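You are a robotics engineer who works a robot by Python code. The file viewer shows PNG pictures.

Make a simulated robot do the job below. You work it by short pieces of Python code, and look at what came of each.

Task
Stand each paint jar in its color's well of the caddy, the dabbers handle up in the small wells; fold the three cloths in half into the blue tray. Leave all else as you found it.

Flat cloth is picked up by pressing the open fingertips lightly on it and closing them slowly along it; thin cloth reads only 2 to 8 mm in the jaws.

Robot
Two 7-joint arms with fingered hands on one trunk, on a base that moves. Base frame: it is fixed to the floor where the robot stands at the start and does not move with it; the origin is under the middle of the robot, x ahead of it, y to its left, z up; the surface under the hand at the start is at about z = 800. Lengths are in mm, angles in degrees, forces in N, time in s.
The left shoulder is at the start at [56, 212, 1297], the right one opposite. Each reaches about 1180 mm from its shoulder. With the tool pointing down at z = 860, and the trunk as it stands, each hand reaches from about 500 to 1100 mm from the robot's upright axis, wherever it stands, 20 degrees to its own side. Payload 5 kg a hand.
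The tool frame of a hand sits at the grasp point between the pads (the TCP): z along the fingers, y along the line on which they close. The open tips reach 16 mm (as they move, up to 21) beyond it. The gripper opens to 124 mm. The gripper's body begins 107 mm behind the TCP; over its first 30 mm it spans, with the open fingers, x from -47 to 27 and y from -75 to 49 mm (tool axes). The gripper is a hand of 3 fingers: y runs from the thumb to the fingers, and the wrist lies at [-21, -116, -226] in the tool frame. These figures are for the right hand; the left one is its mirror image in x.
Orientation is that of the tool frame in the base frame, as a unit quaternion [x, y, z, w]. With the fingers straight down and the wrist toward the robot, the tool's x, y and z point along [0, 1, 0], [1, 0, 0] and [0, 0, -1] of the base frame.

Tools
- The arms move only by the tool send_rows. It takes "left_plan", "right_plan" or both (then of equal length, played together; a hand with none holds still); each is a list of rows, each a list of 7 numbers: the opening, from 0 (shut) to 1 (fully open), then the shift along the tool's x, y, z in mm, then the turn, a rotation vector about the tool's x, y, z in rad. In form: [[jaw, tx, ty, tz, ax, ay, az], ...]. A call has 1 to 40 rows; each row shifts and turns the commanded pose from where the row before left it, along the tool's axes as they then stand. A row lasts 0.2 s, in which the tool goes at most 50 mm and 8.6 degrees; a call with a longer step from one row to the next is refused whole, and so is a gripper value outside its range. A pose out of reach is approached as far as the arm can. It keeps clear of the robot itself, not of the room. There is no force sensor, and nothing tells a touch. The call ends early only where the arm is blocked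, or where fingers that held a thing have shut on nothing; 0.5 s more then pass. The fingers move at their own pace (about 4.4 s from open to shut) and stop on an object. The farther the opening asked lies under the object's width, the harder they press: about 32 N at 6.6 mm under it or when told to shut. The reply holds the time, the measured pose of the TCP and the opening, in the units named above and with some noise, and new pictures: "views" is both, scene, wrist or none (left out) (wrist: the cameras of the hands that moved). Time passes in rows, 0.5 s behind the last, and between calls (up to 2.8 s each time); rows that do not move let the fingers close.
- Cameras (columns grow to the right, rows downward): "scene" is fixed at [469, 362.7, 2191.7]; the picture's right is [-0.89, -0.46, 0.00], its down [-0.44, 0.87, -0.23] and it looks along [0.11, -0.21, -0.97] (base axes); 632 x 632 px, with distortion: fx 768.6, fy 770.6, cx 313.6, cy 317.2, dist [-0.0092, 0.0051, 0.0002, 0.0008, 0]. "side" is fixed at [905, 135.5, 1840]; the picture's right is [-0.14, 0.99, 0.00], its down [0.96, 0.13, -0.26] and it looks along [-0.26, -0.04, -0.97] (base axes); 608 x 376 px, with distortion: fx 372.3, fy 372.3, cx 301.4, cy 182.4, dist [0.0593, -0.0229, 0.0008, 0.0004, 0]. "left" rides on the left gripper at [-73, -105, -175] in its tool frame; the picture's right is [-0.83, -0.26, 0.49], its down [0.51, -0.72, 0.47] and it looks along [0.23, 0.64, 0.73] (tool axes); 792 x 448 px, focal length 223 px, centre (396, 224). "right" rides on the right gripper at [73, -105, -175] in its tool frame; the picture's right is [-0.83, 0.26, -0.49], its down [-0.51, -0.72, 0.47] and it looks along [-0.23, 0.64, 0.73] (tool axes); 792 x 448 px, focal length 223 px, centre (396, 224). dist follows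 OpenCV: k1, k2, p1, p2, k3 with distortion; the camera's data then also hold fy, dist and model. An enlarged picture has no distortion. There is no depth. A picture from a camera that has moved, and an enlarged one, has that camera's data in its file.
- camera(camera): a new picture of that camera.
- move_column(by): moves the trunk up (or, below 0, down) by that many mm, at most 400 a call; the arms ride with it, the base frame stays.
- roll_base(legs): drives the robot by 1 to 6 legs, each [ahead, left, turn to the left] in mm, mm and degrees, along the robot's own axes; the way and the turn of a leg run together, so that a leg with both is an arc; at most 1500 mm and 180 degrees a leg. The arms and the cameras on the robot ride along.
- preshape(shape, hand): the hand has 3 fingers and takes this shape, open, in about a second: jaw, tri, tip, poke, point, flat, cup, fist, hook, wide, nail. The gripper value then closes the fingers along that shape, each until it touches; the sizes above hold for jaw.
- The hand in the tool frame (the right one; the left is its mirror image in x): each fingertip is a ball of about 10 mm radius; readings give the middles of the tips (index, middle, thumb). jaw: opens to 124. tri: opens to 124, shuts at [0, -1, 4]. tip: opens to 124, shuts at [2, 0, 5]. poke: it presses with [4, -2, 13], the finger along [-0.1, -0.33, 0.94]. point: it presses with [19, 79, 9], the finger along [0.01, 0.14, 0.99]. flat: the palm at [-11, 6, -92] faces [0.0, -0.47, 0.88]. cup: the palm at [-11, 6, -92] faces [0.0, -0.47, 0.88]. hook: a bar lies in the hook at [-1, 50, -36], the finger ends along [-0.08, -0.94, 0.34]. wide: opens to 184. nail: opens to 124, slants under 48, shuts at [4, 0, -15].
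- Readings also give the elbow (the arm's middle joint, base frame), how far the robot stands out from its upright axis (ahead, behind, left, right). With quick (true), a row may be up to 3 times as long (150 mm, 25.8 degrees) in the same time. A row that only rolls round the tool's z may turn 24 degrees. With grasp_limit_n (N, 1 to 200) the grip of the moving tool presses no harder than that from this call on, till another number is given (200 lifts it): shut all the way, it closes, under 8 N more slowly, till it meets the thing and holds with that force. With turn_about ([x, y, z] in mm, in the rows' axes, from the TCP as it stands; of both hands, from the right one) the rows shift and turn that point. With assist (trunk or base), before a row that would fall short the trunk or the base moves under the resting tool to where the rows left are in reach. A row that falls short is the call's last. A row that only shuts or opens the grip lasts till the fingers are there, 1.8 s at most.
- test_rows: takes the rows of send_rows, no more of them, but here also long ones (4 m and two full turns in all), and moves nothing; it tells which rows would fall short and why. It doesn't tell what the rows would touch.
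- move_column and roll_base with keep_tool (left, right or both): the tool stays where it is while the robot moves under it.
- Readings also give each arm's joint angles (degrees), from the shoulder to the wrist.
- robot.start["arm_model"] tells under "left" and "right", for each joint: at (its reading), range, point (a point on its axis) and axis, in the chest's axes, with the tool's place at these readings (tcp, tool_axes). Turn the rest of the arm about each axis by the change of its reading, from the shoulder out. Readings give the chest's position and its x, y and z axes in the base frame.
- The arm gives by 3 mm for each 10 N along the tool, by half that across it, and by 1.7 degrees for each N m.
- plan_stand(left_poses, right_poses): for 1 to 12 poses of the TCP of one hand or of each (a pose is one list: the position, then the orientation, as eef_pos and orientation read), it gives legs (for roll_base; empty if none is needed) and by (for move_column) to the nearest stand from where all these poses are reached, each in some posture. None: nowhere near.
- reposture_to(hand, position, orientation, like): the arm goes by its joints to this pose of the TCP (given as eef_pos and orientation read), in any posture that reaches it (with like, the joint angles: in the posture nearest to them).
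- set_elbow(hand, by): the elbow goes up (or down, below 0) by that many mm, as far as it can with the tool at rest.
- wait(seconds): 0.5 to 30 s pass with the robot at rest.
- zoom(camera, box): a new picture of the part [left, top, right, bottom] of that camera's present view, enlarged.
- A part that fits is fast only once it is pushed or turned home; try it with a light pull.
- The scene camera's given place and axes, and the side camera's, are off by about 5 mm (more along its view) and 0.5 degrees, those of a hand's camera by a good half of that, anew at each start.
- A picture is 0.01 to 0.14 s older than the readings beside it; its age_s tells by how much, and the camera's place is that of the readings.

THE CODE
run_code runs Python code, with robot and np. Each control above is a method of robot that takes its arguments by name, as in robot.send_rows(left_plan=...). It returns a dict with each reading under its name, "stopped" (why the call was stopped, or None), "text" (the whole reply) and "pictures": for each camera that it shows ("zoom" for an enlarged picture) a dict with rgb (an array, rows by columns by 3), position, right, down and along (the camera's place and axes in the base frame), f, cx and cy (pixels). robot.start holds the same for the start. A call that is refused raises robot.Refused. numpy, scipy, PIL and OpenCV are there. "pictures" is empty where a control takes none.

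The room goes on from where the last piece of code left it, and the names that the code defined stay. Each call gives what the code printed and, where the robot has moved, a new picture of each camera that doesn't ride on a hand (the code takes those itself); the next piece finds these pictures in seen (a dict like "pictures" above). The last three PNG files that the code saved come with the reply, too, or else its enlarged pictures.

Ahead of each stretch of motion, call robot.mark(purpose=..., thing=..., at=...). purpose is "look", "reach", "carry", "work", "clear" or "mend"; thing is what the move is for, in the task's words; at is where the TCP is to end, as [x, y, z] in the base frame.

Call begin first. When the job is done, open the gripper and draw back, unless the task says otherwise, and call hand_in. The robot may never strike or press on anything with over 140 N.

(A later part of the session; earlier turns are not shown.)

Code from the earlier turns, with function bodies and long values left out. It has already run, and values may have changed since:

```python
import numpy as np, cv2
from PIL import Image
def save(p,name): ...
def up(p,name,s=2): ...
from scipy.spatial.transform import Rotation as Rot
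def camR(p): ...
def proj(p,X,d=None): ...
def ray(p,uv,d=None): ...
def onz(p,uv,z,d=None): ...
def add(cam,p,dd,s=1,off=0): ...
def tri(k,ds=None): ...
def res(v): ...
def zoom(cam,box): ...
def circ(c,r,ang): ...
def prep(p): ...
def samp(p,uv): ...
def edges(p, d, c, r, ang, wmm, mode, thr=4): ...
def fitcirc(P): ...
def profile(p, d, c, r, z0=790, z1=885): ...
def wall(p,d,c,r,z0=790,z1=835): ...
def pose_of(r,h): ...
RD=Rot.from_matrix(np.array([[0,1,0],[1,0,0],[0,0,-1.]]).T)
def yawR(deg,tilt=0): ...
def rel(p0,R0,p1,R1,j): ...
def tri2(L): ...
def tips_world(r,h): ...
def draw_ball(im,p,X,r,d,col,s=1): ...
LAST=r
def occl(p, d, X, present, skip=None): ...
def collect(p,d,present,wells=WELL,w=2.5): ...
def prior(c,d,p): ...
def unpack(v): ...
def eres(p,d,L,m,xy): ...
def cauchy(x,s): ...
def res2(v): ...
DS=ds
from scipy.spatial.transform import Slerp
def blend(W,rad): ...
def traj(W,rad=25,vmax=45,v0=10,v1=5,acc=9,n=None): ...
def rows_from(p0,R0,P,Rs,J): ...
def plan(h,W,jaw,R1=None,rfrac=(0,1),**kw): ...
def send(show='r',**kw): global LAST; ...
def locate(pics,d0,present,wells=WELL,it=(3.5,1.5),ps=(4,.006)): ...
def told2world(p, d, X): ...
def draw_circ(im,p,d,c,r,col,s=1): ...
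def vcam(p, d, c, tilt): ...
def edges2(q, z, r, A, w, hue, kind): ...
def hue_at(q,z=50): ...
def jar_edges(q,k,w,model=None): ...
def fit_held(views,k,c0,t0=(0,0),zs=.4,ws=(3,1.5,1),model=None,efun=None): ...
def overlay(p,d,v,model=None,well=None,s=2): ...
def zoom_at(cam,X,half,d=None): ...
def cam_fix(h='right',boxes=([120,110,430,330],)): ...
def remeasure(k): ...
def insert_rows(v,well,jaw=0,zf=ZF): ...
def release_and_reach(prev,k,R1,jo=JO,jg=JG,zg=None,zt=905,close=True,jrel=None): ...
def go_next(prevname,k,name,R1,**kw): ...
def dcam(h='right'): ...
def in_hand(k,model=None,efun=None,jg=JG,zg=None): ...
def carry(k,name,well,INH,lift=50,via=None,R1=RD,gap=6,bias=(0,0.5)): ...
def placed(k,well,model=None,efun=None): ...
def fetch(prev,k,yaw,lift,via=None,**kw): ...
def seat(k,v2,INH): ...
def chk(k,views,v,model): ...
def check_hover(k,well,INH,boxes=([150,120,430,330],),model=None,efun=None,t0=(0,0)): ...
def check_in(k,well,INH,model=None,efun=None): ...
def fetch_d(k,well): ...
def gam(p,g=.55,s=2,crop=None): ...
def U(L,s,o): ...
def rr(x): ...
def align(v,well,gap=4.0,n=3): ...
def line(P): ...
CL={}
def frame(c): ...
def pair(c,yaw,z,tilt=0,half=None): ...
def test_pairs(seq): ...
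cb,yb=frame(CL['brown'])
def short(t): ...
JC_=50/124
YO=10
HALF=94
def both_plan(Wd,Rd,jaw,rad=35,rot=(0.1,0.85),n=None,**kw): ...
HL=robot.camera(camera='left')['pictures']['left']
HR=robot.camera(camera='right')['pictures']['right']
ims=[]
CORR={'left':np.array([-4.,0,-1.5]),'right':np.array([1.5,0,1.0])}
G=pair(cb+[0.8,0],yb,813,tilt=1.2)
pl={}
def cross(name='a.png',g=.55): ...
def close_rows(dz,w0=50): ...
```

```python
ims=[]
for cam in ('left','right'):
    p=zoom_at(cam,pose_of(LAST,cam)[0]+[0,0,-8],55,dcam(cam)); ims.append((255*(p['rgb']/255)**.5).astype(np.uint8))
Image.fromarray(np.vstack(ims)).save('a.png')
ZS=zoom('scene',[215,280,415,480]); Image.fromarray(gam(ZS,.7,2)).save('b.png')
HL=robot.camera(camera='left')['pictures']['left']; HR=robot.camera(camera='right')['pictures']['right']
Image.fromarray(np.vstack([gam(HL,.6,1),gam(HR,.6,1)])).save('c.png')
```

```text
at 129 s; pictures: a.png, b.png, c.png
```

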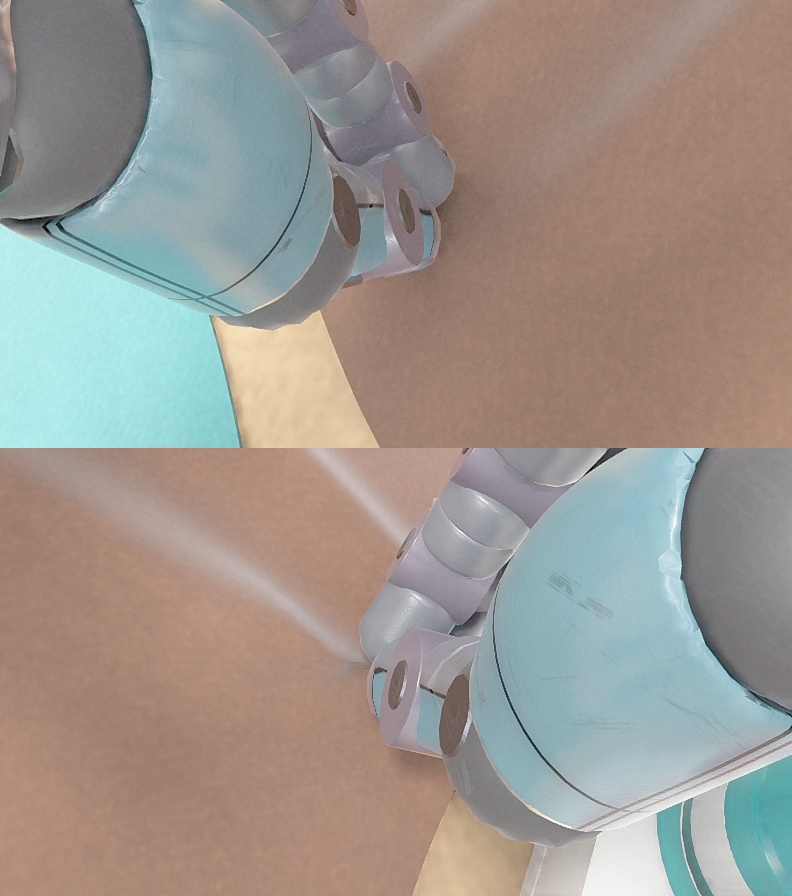

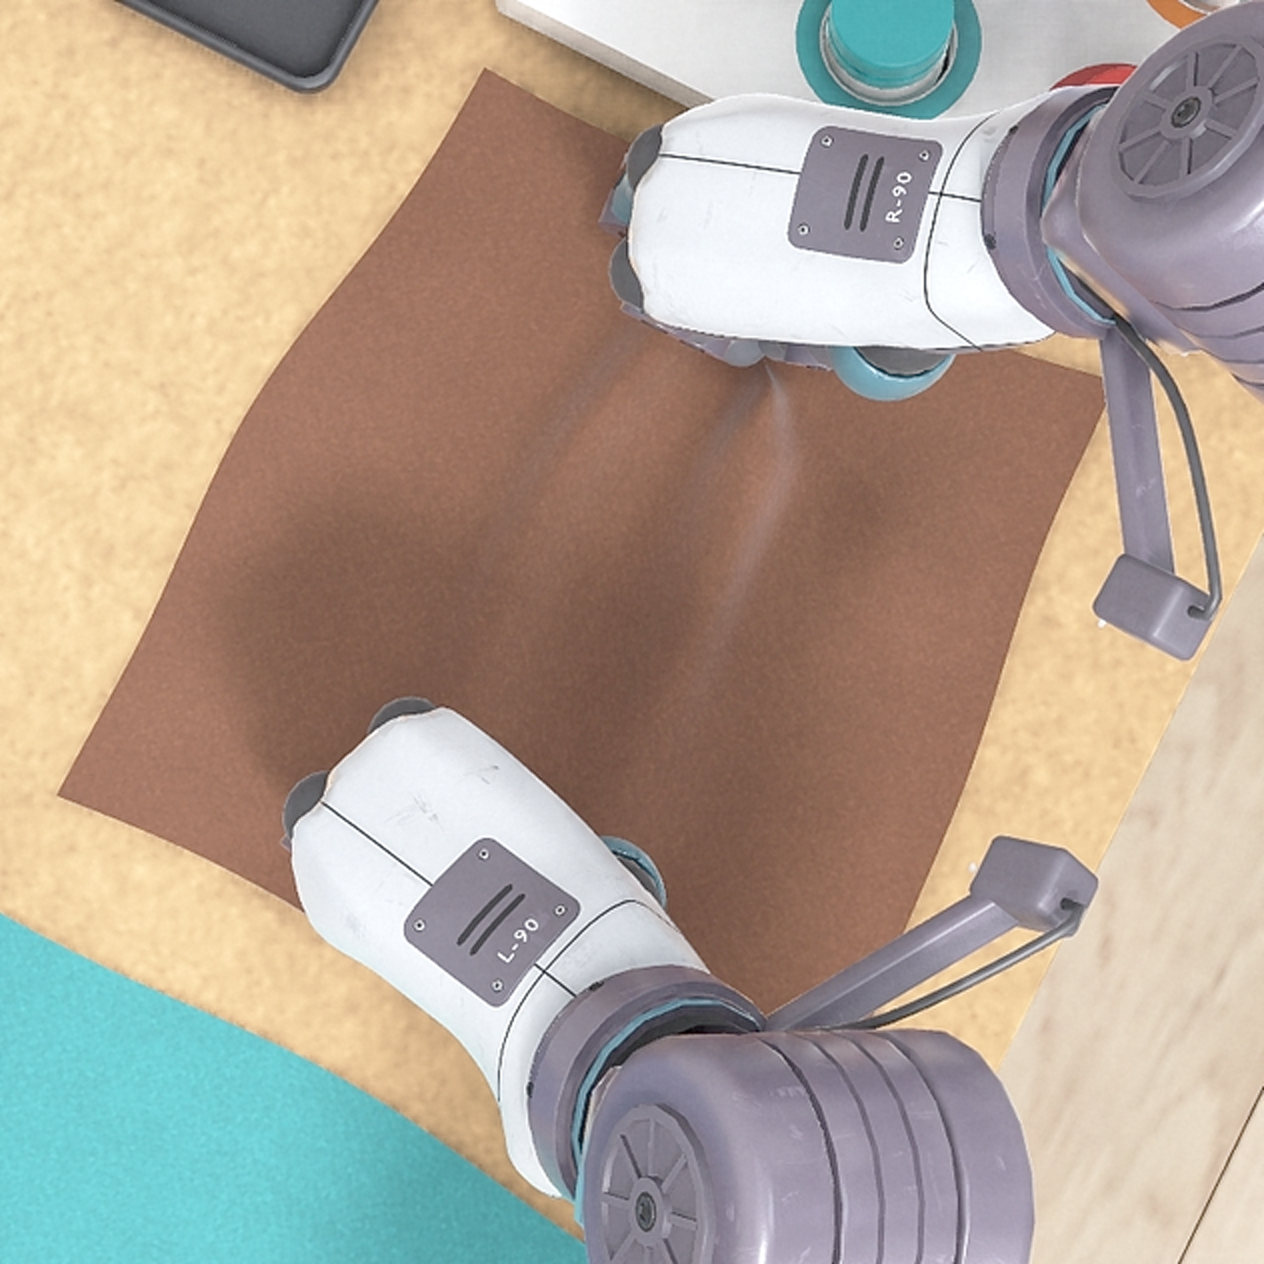

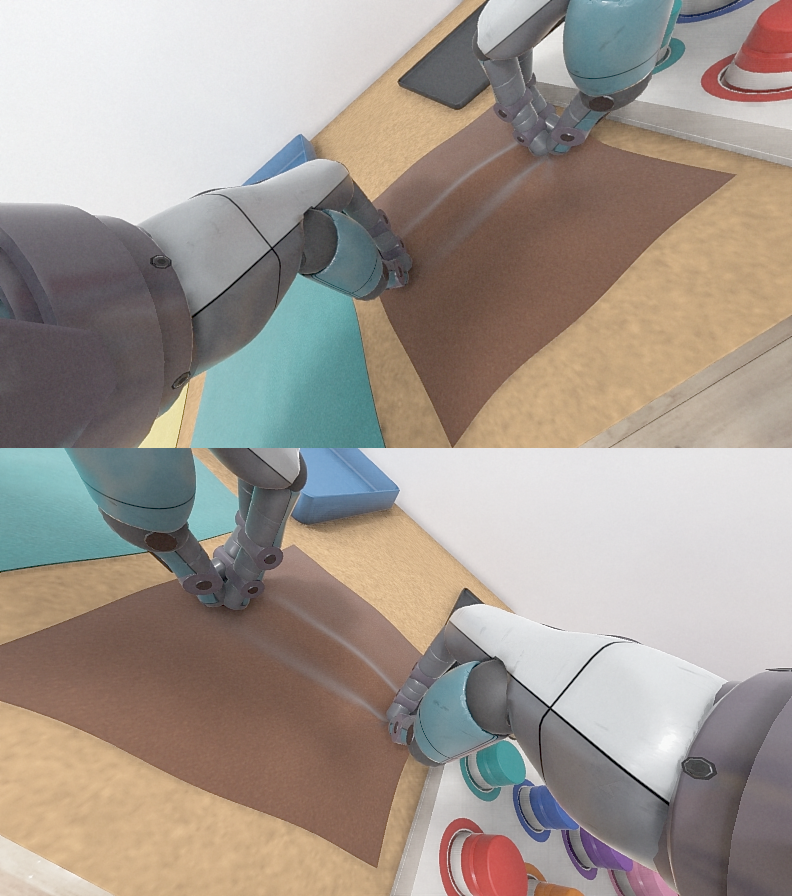

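```python
sR=zoom('scene',[300,260,406,366]); sL=zoom('scene',[235,370,341,476]); dR_=zoom('side',[244,100,346,163]); dL_=zoom('side',[330,112,432,175])
a=np.hstack([sR['rgb'][200:400,210:410],sL['rgb'][200:400,220:420]]); b=np.hstack([dR_['rgb'][90:290,200:400],dL_['rgb'][90:290,200:400]])
Image.fromarray(cv2.resize(np.vstack([a,b]),None,fx=3,fy=3,interpolation=cv2.INTER_CUBIC)).save('a.png')
```

```text
at 129 s; pictures: a.png
```

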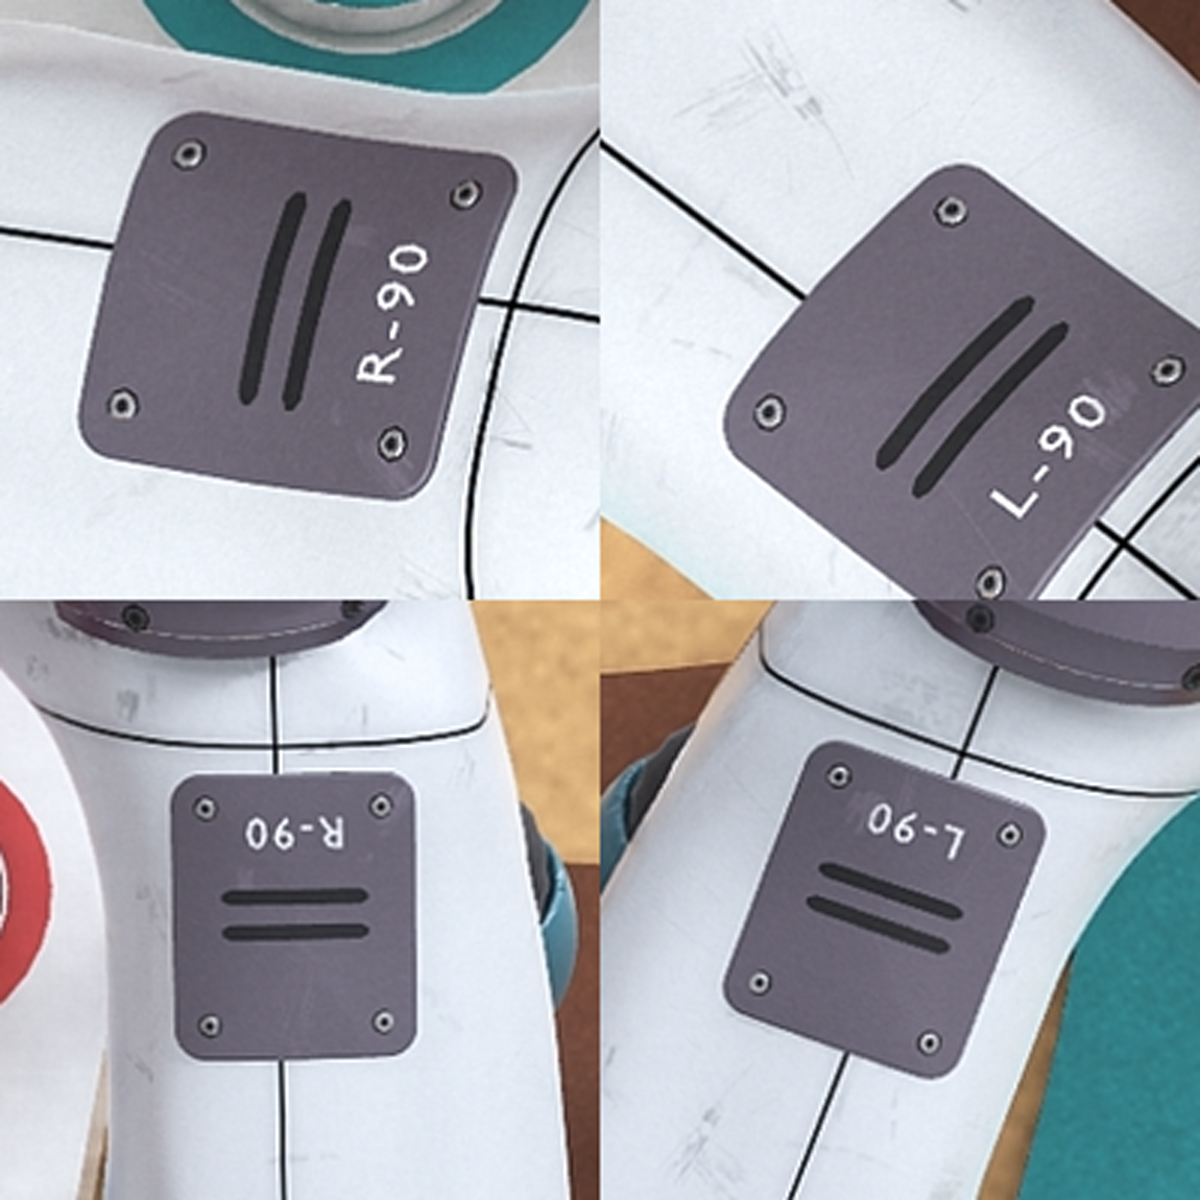

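```python
# order: far-outer, far-inner, near-inner, near-outer
SRp=U([(189,153),(122,404),(393,442),(465,192)],3,(210,200)); DRp=U(np.array([(210,1025),(385,1021),(381,806),(205,807)])-[0,600],3,(200,90))
SLp=U(np.array([(769,412),(951,209),(1168,369),(990,582)])-[600,0],3,(220,200)); DLp=U(np.array([(929,1042),(759,982),(839,776),(1010,834)])-[600,600],3,(200,90))
for h,s_,d_,a,b in (('right',sR,dR_,SRp,DRp),('left',sL,dL_,SLp,DLp)):
    p0,R0=pose_of(LAST,h); X=[tri2([(s_,DS['S'],u),(d_,DS['D'],w)]) for u,w in zip(a,b)]
    Xs=np.array([x[0] for x in X]); print(h,Xs.mean(0),R0.inv().apply(Xs-p0).round(1).tolist(),R0.inv().apply(Xs-p0).mean(0),[round(x[1],2) for x in X])
```

```text
right [542.02  63.22 965.23] [[-24.8, 0.8, -139.8], [-0.3, -0.5, -137.9], [-0.7, -25.4, -155.2], [-25.0, -24.7, -156.7]] [ -12.71  -12.45 -147.39] [np.float64(0.01), np.float64(0.06), np.float64(0.09), np.float64(0.01)]
left [542.75 275.94 965.77] [[21.6, 3.2, -145.9], [-2.9, 1.8, -144.1], [-2.4, -23.2, -161.6], [22.0, -22.5, -162.3]] [   9.6   -10.2  -153.48] [np.float64(0.04), np.float64(0.06), np.float64(0.07), np.float64(0.01)]
at 129 s; pictures: none, as the robot has not moved
```

```python
robot.mark(purpose='mend',thing='brown cloth',at=[float(x) for x in LAST['right_eef_pos']])
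def tilt_of(h):
    p0,R0=pose_of(LAST,h); y=R0.apply([0,1,0]); x=R0.apply([1,0,0]); return round(float(np.degrees(np.arcsin(y[2]))),2),round(float(np.degrees(np.arcsin(x[2]))),2)
print([tilt_of(h) for h in ('left','right')])
# a turn about the tool's x by +a lowers the fingers and raises the thumb
chk_=(RD*Rot.from_rotvec([.1,0,0])).apply([0,1,0]); print(chk_)
r=send(left_plan=[[JC_,0,0,0,0,0,0],[JC_,0,0,0,0,0,0],[JC_,0,0,0.8,np.radians(2.5),0,0],[JC_,0,0,0,0,0,0]],
       right_plan=[[JC_,0,0,0,0,0,0],[JC_,0,0,0,0,0,0],[JC_,0,0,0.5,np.radians(1.6),0,0],[JC_,0,0,0,0,0,0]])
print([tilt_of(h) for h in ('left','right')])
cross(); ZS=zoom('scene',[215,280,415,480]); save(ZS,'b.png'); save(zoom('side',[265,105,395,225]),'c.png')
```

```text
[(1.2, 0.2), (1.13, -0.09)]
[ 1.   0.  -0.1]
left t 131.9 [553.0, 264.7, 812.3] [0.774, 0.633, -0.004, -0.007] w 47.7 [[-8.5, 34.2, 4.3], [14.7, 35.6, 4.2], [0.1, -35.9, 3.5]] elb [241.1, 694.0, 981.1] stopped: None
right t 131.9 [554.6, 76.8, 818.9] [0.652, 0.758, -0.002, 0.001] w 30.7 [[8.0, 25.2, 4.6], [-15.3, 23.9, 3.5], [-0.4, -20.3, 2.9]] elb [329.8, -383.0, 1111.1] stopped: None
[(-0.91, 0.15), (-0.1, -0.24)]
at 132 s; pictures: scene, side, a.png, b.png, c.png
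```

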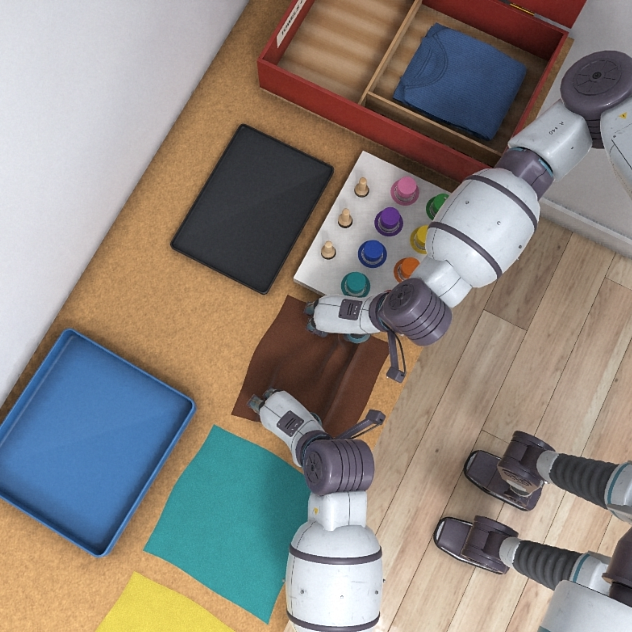

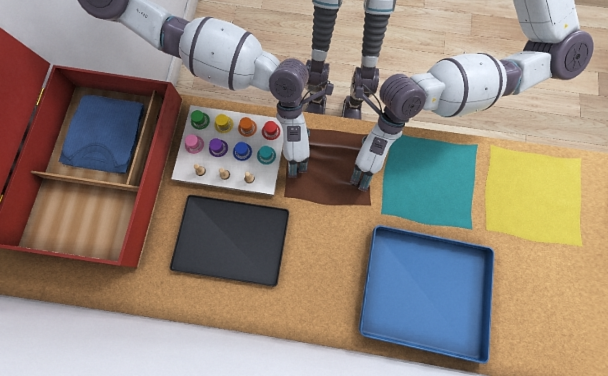

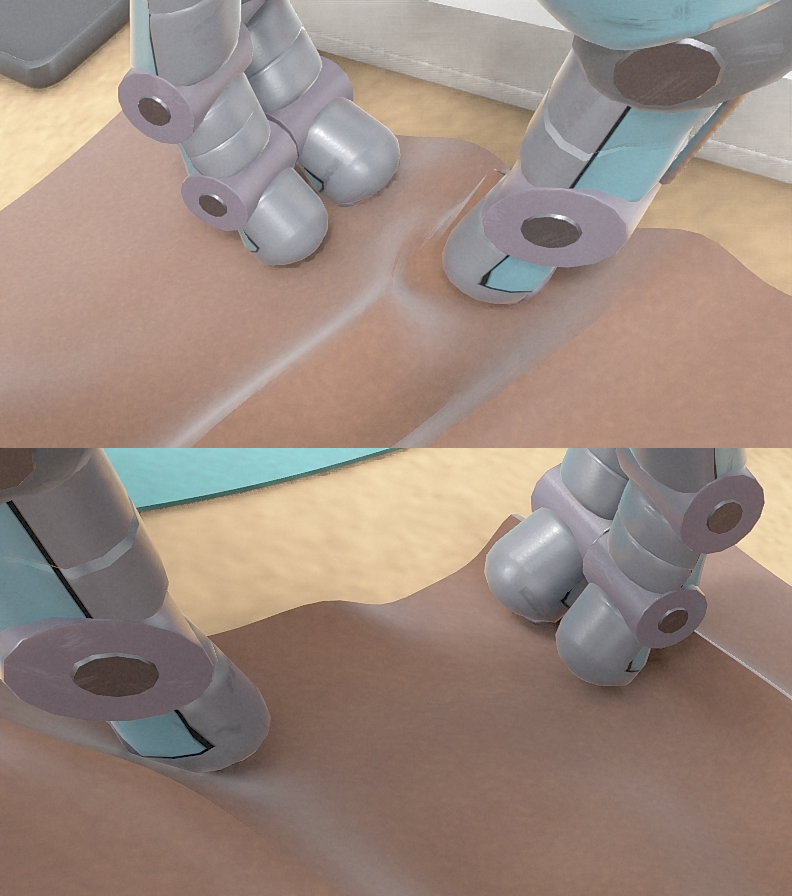

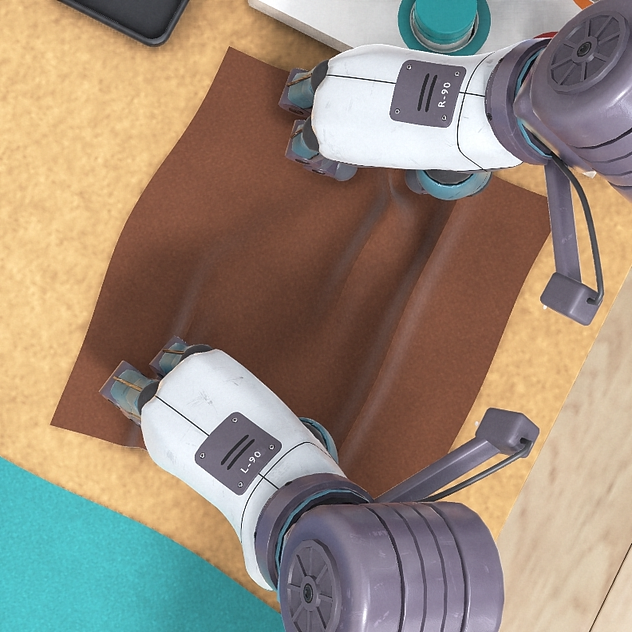

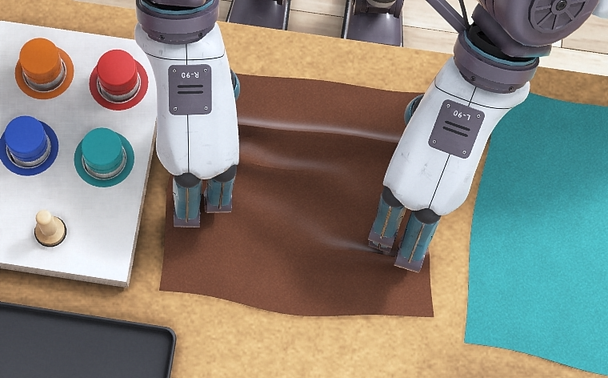

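```python
# HL, HR are the hand pictures from just after the first closing
print('after closing: NL',onz(HL,[(453,447)],802,dcam('left')),'NR',onz(HL,[(737,175)],802,dcam('left')),onz(HR,[(377,420)],802,dcam('right')),'FL',onz(HR,[(294,97)],802,dcam('right')),onz(ZS,[(29,397)],802,DS['S']),'FR',onz(ZS,[(243,34)],802,DS['S']))
print('start',CL['brown'])
print('now FR,FL,NR',onz(ZS,[(231,46),(50,425),(552,198)],802,DS['S']))
HL=robot.camera(camera='left')['pictures']['left']; HR=robot.camera(camera='right')['pictures']['right']
Image.fromarray(np.vstack([gam(HL,.6,1),gam(HR,.6,1)])).resize((1188,1344),Image.LANCZOS).save('c.png')
```

```text
after closing: NL [[429.17 288.03 802.  ]] NR [[457.22  43.08 802.  ]] [[459.78  42.8  802.  ]] FL [[677.22 288.3  802.  ]] [[679.93 288.68 802.  ]] FR [[668.89  40.18 802.  ]]
start [[428.53  49.36]
 [435.05 298.2 ]
 [683.06 290.07]
 [676.83  43.96]]
now FR,FL,NR [[671.89  50.   802.  ]
 [661.52 297.41 802.  ]
 [461.25  46.86 802.  ]]
at 132 s; pictures: c.png
```

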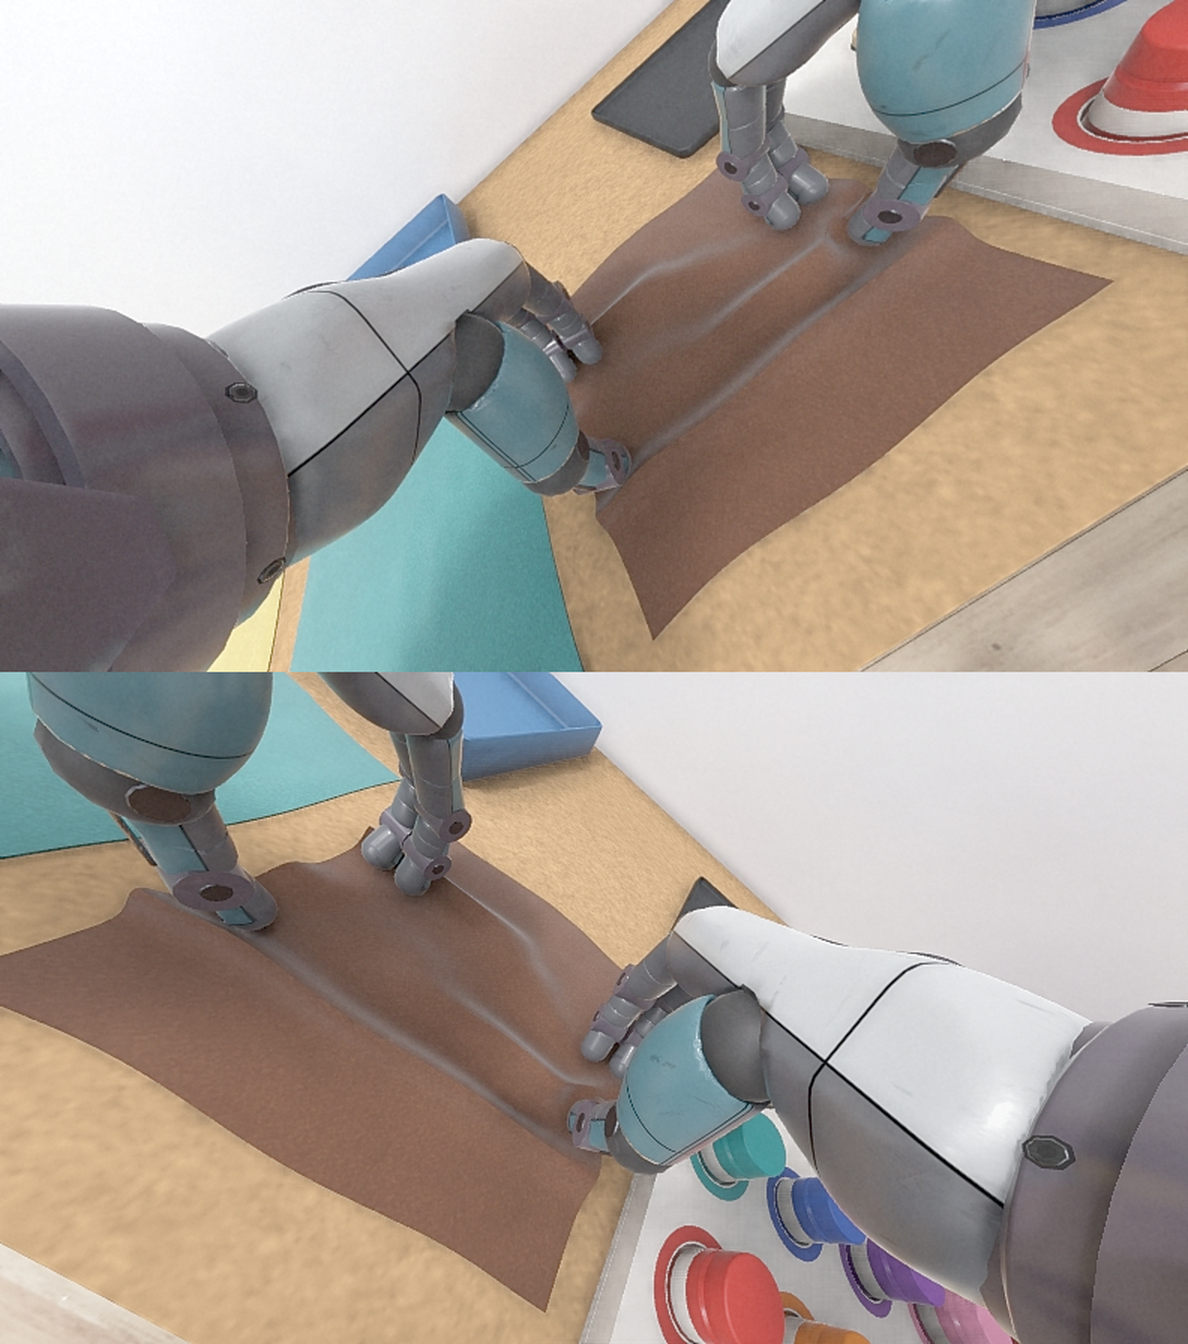

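```python
TB={'left':-0.5,'right':0.0}
def pair2(cR,cL,z,tilt=0,corr=True):
    out={}; v=np.array(cL)-np.array(cR); yaw=np.degrees(np.arctan2(-v[0],v[1]))
    for h,s,c in (('left',1,cL),('right',-1,cR)):
        R=Rot.from_euler('z',yaw,degrees=True)*Rot.from_euler('y',-tilt,degrees=True)*Rot.from_euler('z',-s*YO,degrees=True)*RD*Rot.from_rotvec([-np.radians(TB[h]),0,0])
        out[h]=(np.r_[c,z]+(CORR[h] if corr else 0),R)
    return out
CORR={'left':np.array([-4.5,2.0,-3.9]),'right':np.array([1.5,0,2.2])}
def pairc(c,yaw,z,tilt=0,half=None):
    n=Rot.from_euler('z',yaw,degrees=True).apply([0,half or HALF,0])[:2]; return pair2(np.array(c)-n,np.array(c)+n,z,tilt)
for y0,y1 in ((170,170),(310,30)):
    for t in (0,10):
        print(y0,y1,t,short(test_pairs([pairc([630,y0],-2,850),pairc([630,y0],-2,1090,t),pairc([930,y1],-3,1090,t),pairc([900,y1],-3,1030,t),pairc([790,y1],-3,930,0),pairc([900,y1],-3,830,-20)])))
print(short(test_pairs([pairc([630,170],-2,850),pairc([630,170],-2,1090),pairc([930,454],-3,1090,0),pairc([900,454],-3,1030,0),pairc([790,454],-3,930,0),pairc([900,454],-3,830,-20)])))
```

```text
170 170 0 every row is in reach
170 170 10 every row is in reach
310 30 0 every row is in reach
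310 30 10 every row is in reach
every row is in reach
at 132 s; pictures: scene, side
```

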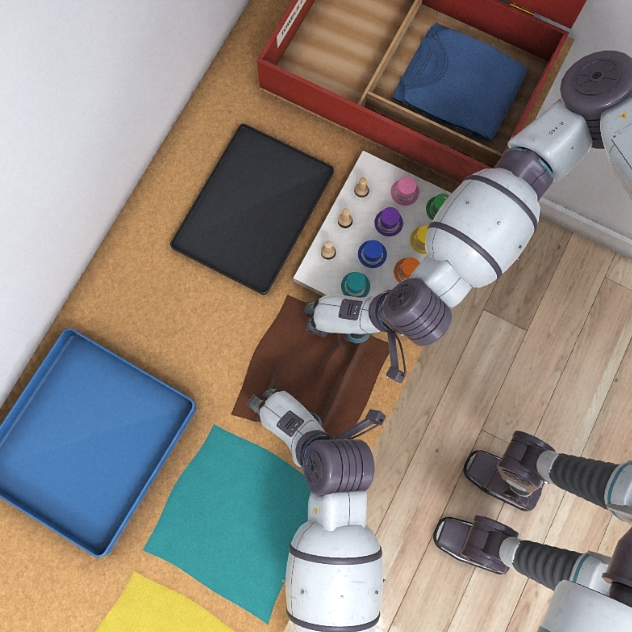

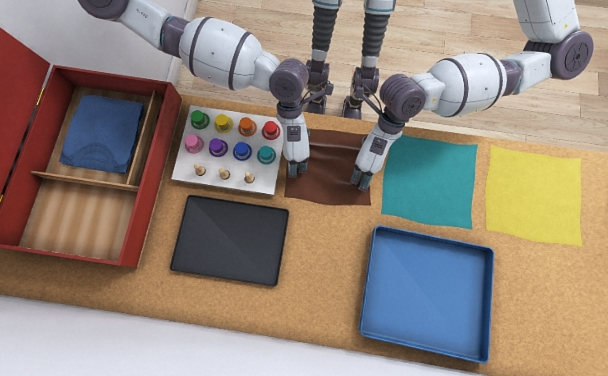

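```python
def ortho(cam,x0,x1,y0,y1,z,s=3,g=.75,p=None,d=None,marks=()):
    c={'scene':'S','side':'D'}.get(cam)
    if p is None:
        full=robot.camera(camera=cam)['pictures'][cam]; d=DS[c] if c else dcam(cam)
        u=proj(full,[[x,y,z] for x in (x0,x1) for y in (y0,y1)],d); H,W=full['rgb'].shape[:2]
        p=zoom(cam,[max(0,u[:,0].min()),max(0,u[:,1].min()),min(W,u[:,0].max()),min(H,u[:,1].max())])
    X,Y=np.meshgrid(x1-(np.arange(int((x1-x0)*s))+.5)/s,y1-(np.arange(int((y1-y0)*s))+.5)/s,indexing='ij')
    uv=proj(p,np.c_[X.ravel(),Y.ravel(),np.full(X.size,z)],d).reshape(*X.shape,2).astype(np.float32)-.5
    im=cv2.remap(p['rgb'],uv[...,0],uv[...,1],cv2.INTER_CUBIC); im=(255*(im/255)**g).astype(np.uint8).copy()
    for x in range(int(np.ceil(x0/20)*20),int(x1),20):
        r_=int((x1-x)*s); cv2.line(im,(0,r_),(8,r_),(255,0,0),1); cv2.putText(im,str(x),(10,r_+4),0,.4,(255,0,0),1)
        for y in range(int(np.ceil(y0/20)*20),int(y1),20): cv2.circle(im,(int((y1-y)*s),r_),1,(255,255,255),-1)
    for y in range(int(np.ceil(y0/20)*20),int(y1),20):
        c_=int((y1-y)*s); cv2.line(im,(c_,0),(c_,8),(255,0,0),1); cv2.putText(im,str(y),(c_-12,20),0,.4,(255,0,0),1)
    for m in marks: cv2.circle(im,(int((y1-m[1])*s),int((x1-m[0])*s)),int(10*s),(0,255,0),1)
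    return im
def tips_at(G,w):
    out=[]
    for h,sg in (('left',-1),('right',1)):
        p,R=G[h]; out+=list(p-CORR[h]+R.apply([[8.5*sg,w/2+9,4.5],[-15.5*sg,w/2+9,4.5],[0,-w/2-11,3]]))
    return out
G=pair2([630,77],[622,268],813)
Image.fromarray(ortho('scene',410,720,10,330,802,marks=tips_at(G,50))).save('a.png')
```

```text
at 132 s; pictures: a.png
```

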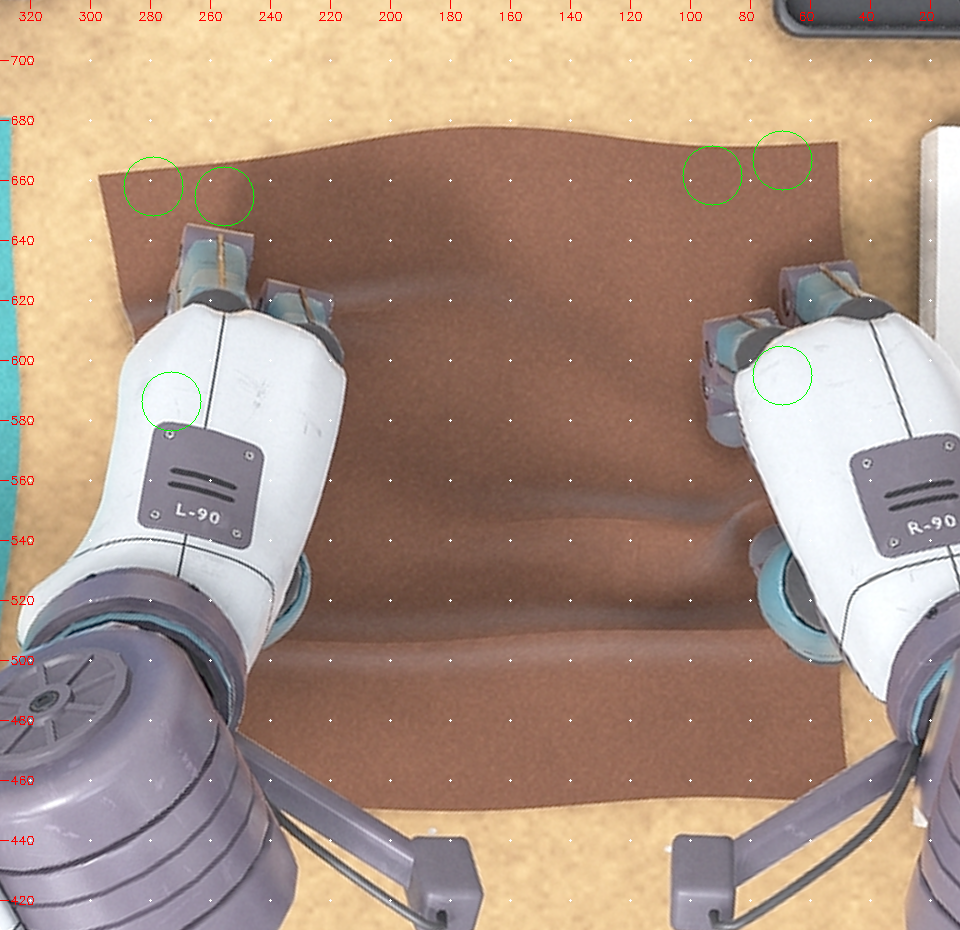

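```python
def advance(pose,rows):
    p,R=pose
    for r_ in rows: p=p+R.apply(r_[1:4]); R=R*Rot.from_rotvec(r_[4:7])
    return p,R
CMD={}
for h,z,t in (('left',809.4,-1.3),('right',815.3,-0.4)):
    p,R=pair(cb+[0.8,0],yb,813,tilt=t)[h]; p=p+{'left':[-4,0,0],'right':[1.5,0,0]}[h]; p[2]=z; CMD[h]=(p,R)
def both_plan(Wd,Rd,jaw,rad=35,rot=(0.1,0.85),n=None,**kw):
    st=CMD
    N=max([len(traj([st[h][0]]+list(Wd[h]),rad=rad,**kw)[0]) for h in Wd]+[n or 1]+[int(np.ceil(np.degrees((st[h][1].inv()*Rd[h]).magnitude())/7.5/(rot[1]-rot[0]))) for h in Wd])
    out={}
    for h in Wd:
        P,u=traj([st[h][0]]+list(Wd[h]),rad=rad,n=N,**kw); sl=Slerp([0,1],Rot.concatenate([st[h][1],Rd[h]]))
        f=np.clip((np.arange(1,N+1)/N-rot[0])/(rot[1]-rot[0]),0,1)
        J=[jaw(h,i,P[i]) for i in range(N)] if callable(jaw) else [jaw]*N
        out[h+'_plan']=rows_from(*st[h],P,[sl(float(x)) for x in f],J)
    return out
def send2(pl,**kw):
    r=send(**pl,**kw)
    for h in CMD:
        if h+'_plan' in pl:
            CMD[h]=advance(CMD[h],pl[h+'_plan']); p,R=pose_of(LAST,h)
            print('  ',h,'measured - commanded',p-CMD[h][0],'turn',np.degrees((CMD[h][1].inv()*R).as_rotvec()))
    return r
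ZP=812.3
G=pair2([628,77],[620,268],ZP)
robot.mark(purpose='mend',thing='brown cloth',at=[float(x) for x in G['right'][0]])
pl=both_plan({h:[CMD[h][0]+[0,0,30],G[h][0]+[0,0,30],G[h][0]] for h in G},{h:G[h][1] for h in G},JC_,rad=14,v0=8,v1=3,acc=6)
print(short(robot.test_rows(**pl)['text']))
r=send2(pl); cross()
```

```text
every row is in reach
left t 134.3 [616.2, 269.8, 812.9] [0.752, 0.659, 0.001, -0.006] w 49.8 [[-9.2, 34.0, 5.5], [14.8, 34.6, 4.5], [0.8, -36.4, 3.8]] elb [270.1, 674.1, 978.2] stopped: None
right t 134.3 [629.3, 77.9, 819.0] [0.627, 0.779, 0.0, 0.002] w 50.2 [[8.5, 34.9, 4.1], [-15.3, 35.3, 4.2], [0.1, -35.6, 2.6]] elb [354.8, -370.0, 1123.0] stopped: None
   left measured - commanded [ 0.7 -0.2  4.5] turn [-0.06  0.54 -0.06]
   right measured - commanded [-0.2  0.9  4.5] turn [-0.14 -0.18  0.06]
at 134 s; pictures: scene, side, a.png
```

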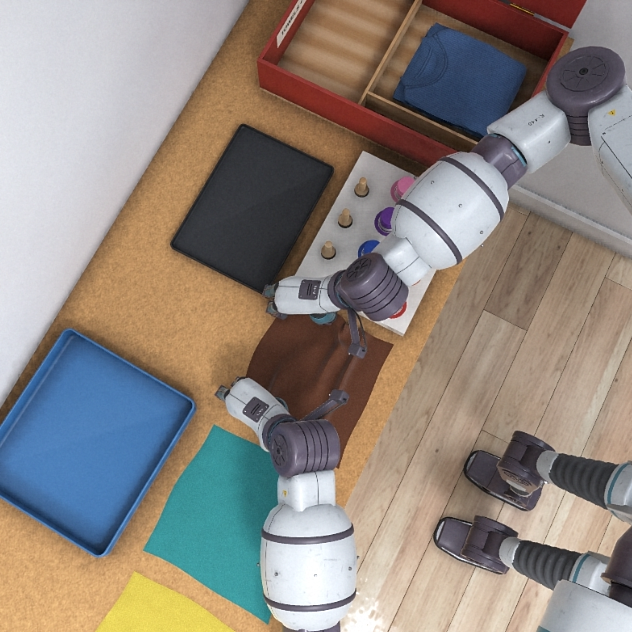

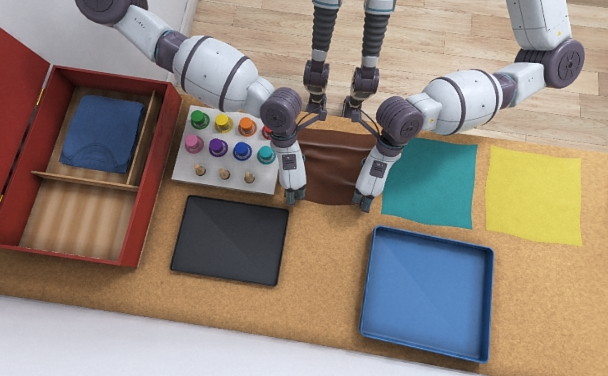

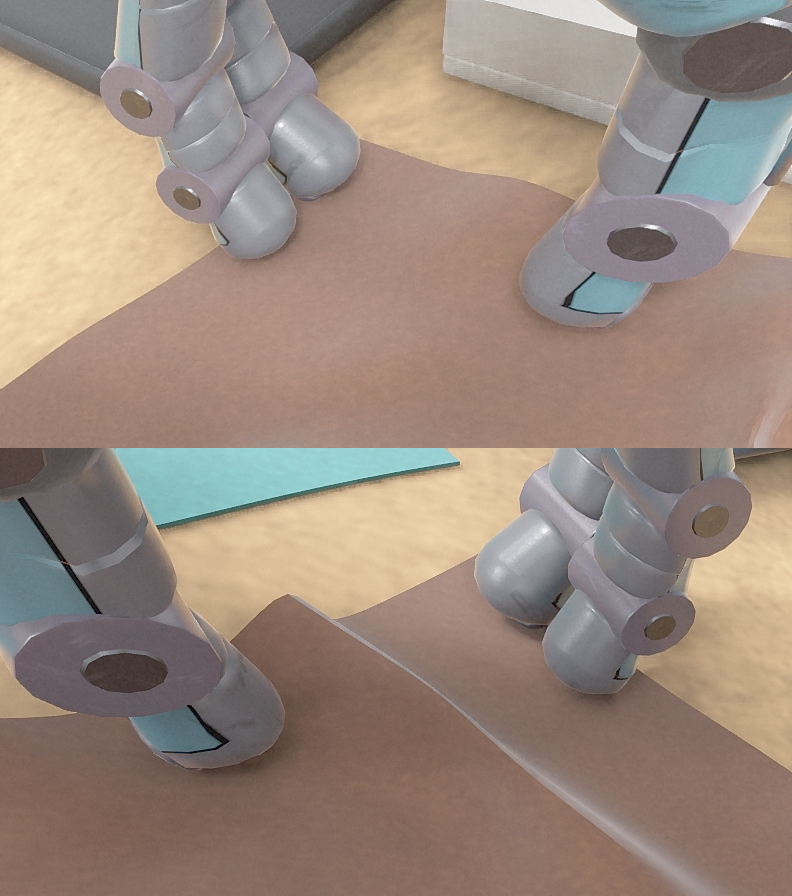

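```python
robot.mark(purpose='work',thing='brown cloth',at=[float(x) for x in LAST['right_eef_pos']])
def close_rows(w0=50,step=6):
    return [[float(w)/124,0,0,0,0,0,0] for w in list(np.arange(w0-step,12,-step))+[0,0]]
r=send2(dict(left_plan=close_rows(),right_plan=close_rows()))
cross(); save(zoom('side',[265,115,395,235]),'b.png')
```

```text
left t 138.2 [615.8, 269.5, 811.2] [0.752, 0.659, 0.001, -0.004] w 8.6 [[-8.7, 13.4, 2.8], [14.4, 7.8, 1.3], [-1.4, -6.3, 1.0]] elb [269.0, 673.9, 976.9] stopped: None
right t 138.2 [629.2, 77.9, 817.6] [0.627, 0.779, 0.0, 0.0] w 8.3 [[7.6, 10.9, 2.9], [-16.0, 9.8, 2.7], [0.1, -6.5, 0.3]] elb [354.0, -370.1, 1123.0] stopped: None
   left measured - commanded [ 0.3 -0.5  2.8] turn [-0.23  0.39 -0.06]
   right measured - commanded [-0.3  0.9  3.1] turn [-0.   -0.    0.06]
at 138 s; pictures: scene, side, a.png, b.png
```

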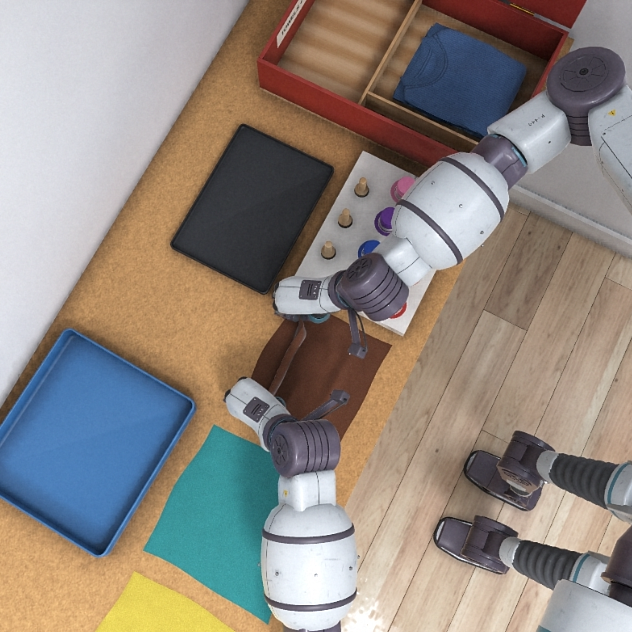

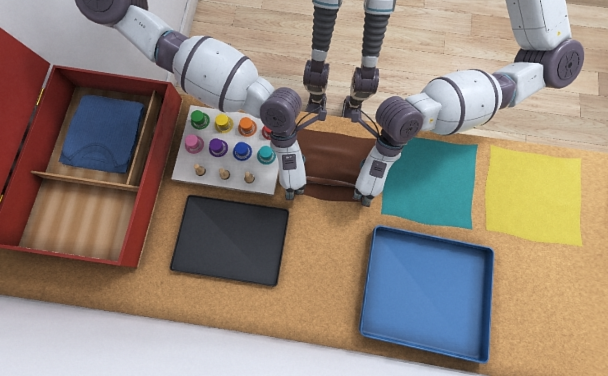

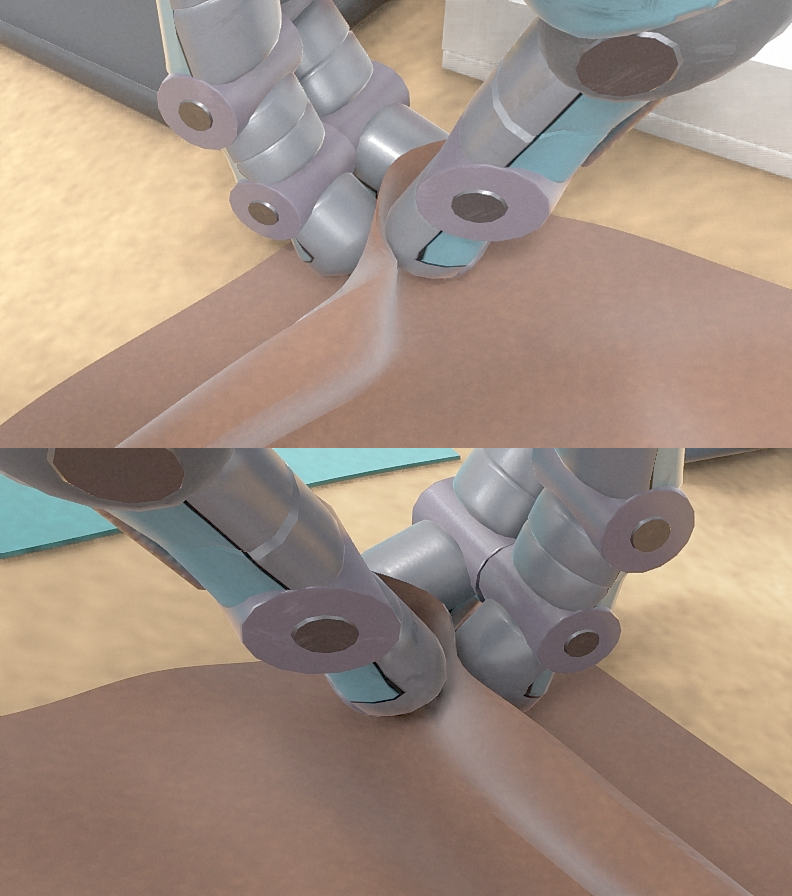

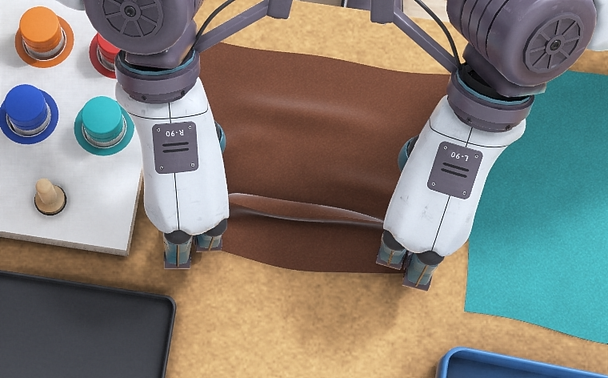

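```python
G=pair2([628+22,77],[620+28,268],870)
robot.mark(purpose='work',thing='brown cloth',at=[float(x) for x in G['right'][0]])
pl=both_plan({h:[CMD[h][0]+[0,0,20],G[h][0]] for h in G},{h:G[h][1] for h in G},0,rad=14,v0=6,v1=5,acc=4)
r=send2(pl)
HL=robot.camera(camera='left')['pictures']['left']; HR=robot.camera(camera='right')['pictures']['right']
Image.fromarray(np.vstack([gam(HL,.6,1),gam(HR,.6,1)])).resize((1188,1344),Image.LANCZOS).save('c.png')
up(zoom('side',[265,115,395,235]),'b.png'); Image.fromarray(ortho('scene',410,720,10,330,802)).save('a.png')
```

```text
left t 140.0 [643.4, 269.8, 866.4] [0.763, 0.647, 0.001, -0.004] w 3.8 [[-7.3, 12.2, 4.4], [14.9, 7.1, 1.5], [-0.3, -4.6, 0.6]] elb [300.0, 672.3, 999.0] stopped: None
right t 140.0 [651.9, 77.2, 872.3] [0.637, 0.771, 0.0, 0.0] w 1.3 [[3.1, 11.6, 3.6], [-16.8, 7.2, 3.0], [-1.6, -6.8, 2.0]] elb [367.0, -368.9, 1145.9] stopped: None
   left measured - commanded [-0.1 -0.2  0.3] turn [-0.22  0.38  0.  ]
   right measured - commanded [0.4 0.2 0.1] turn [ 0.    0.   -0.27]
at 141 s; pictures: scene, side, c.png, b.png, a.png
```

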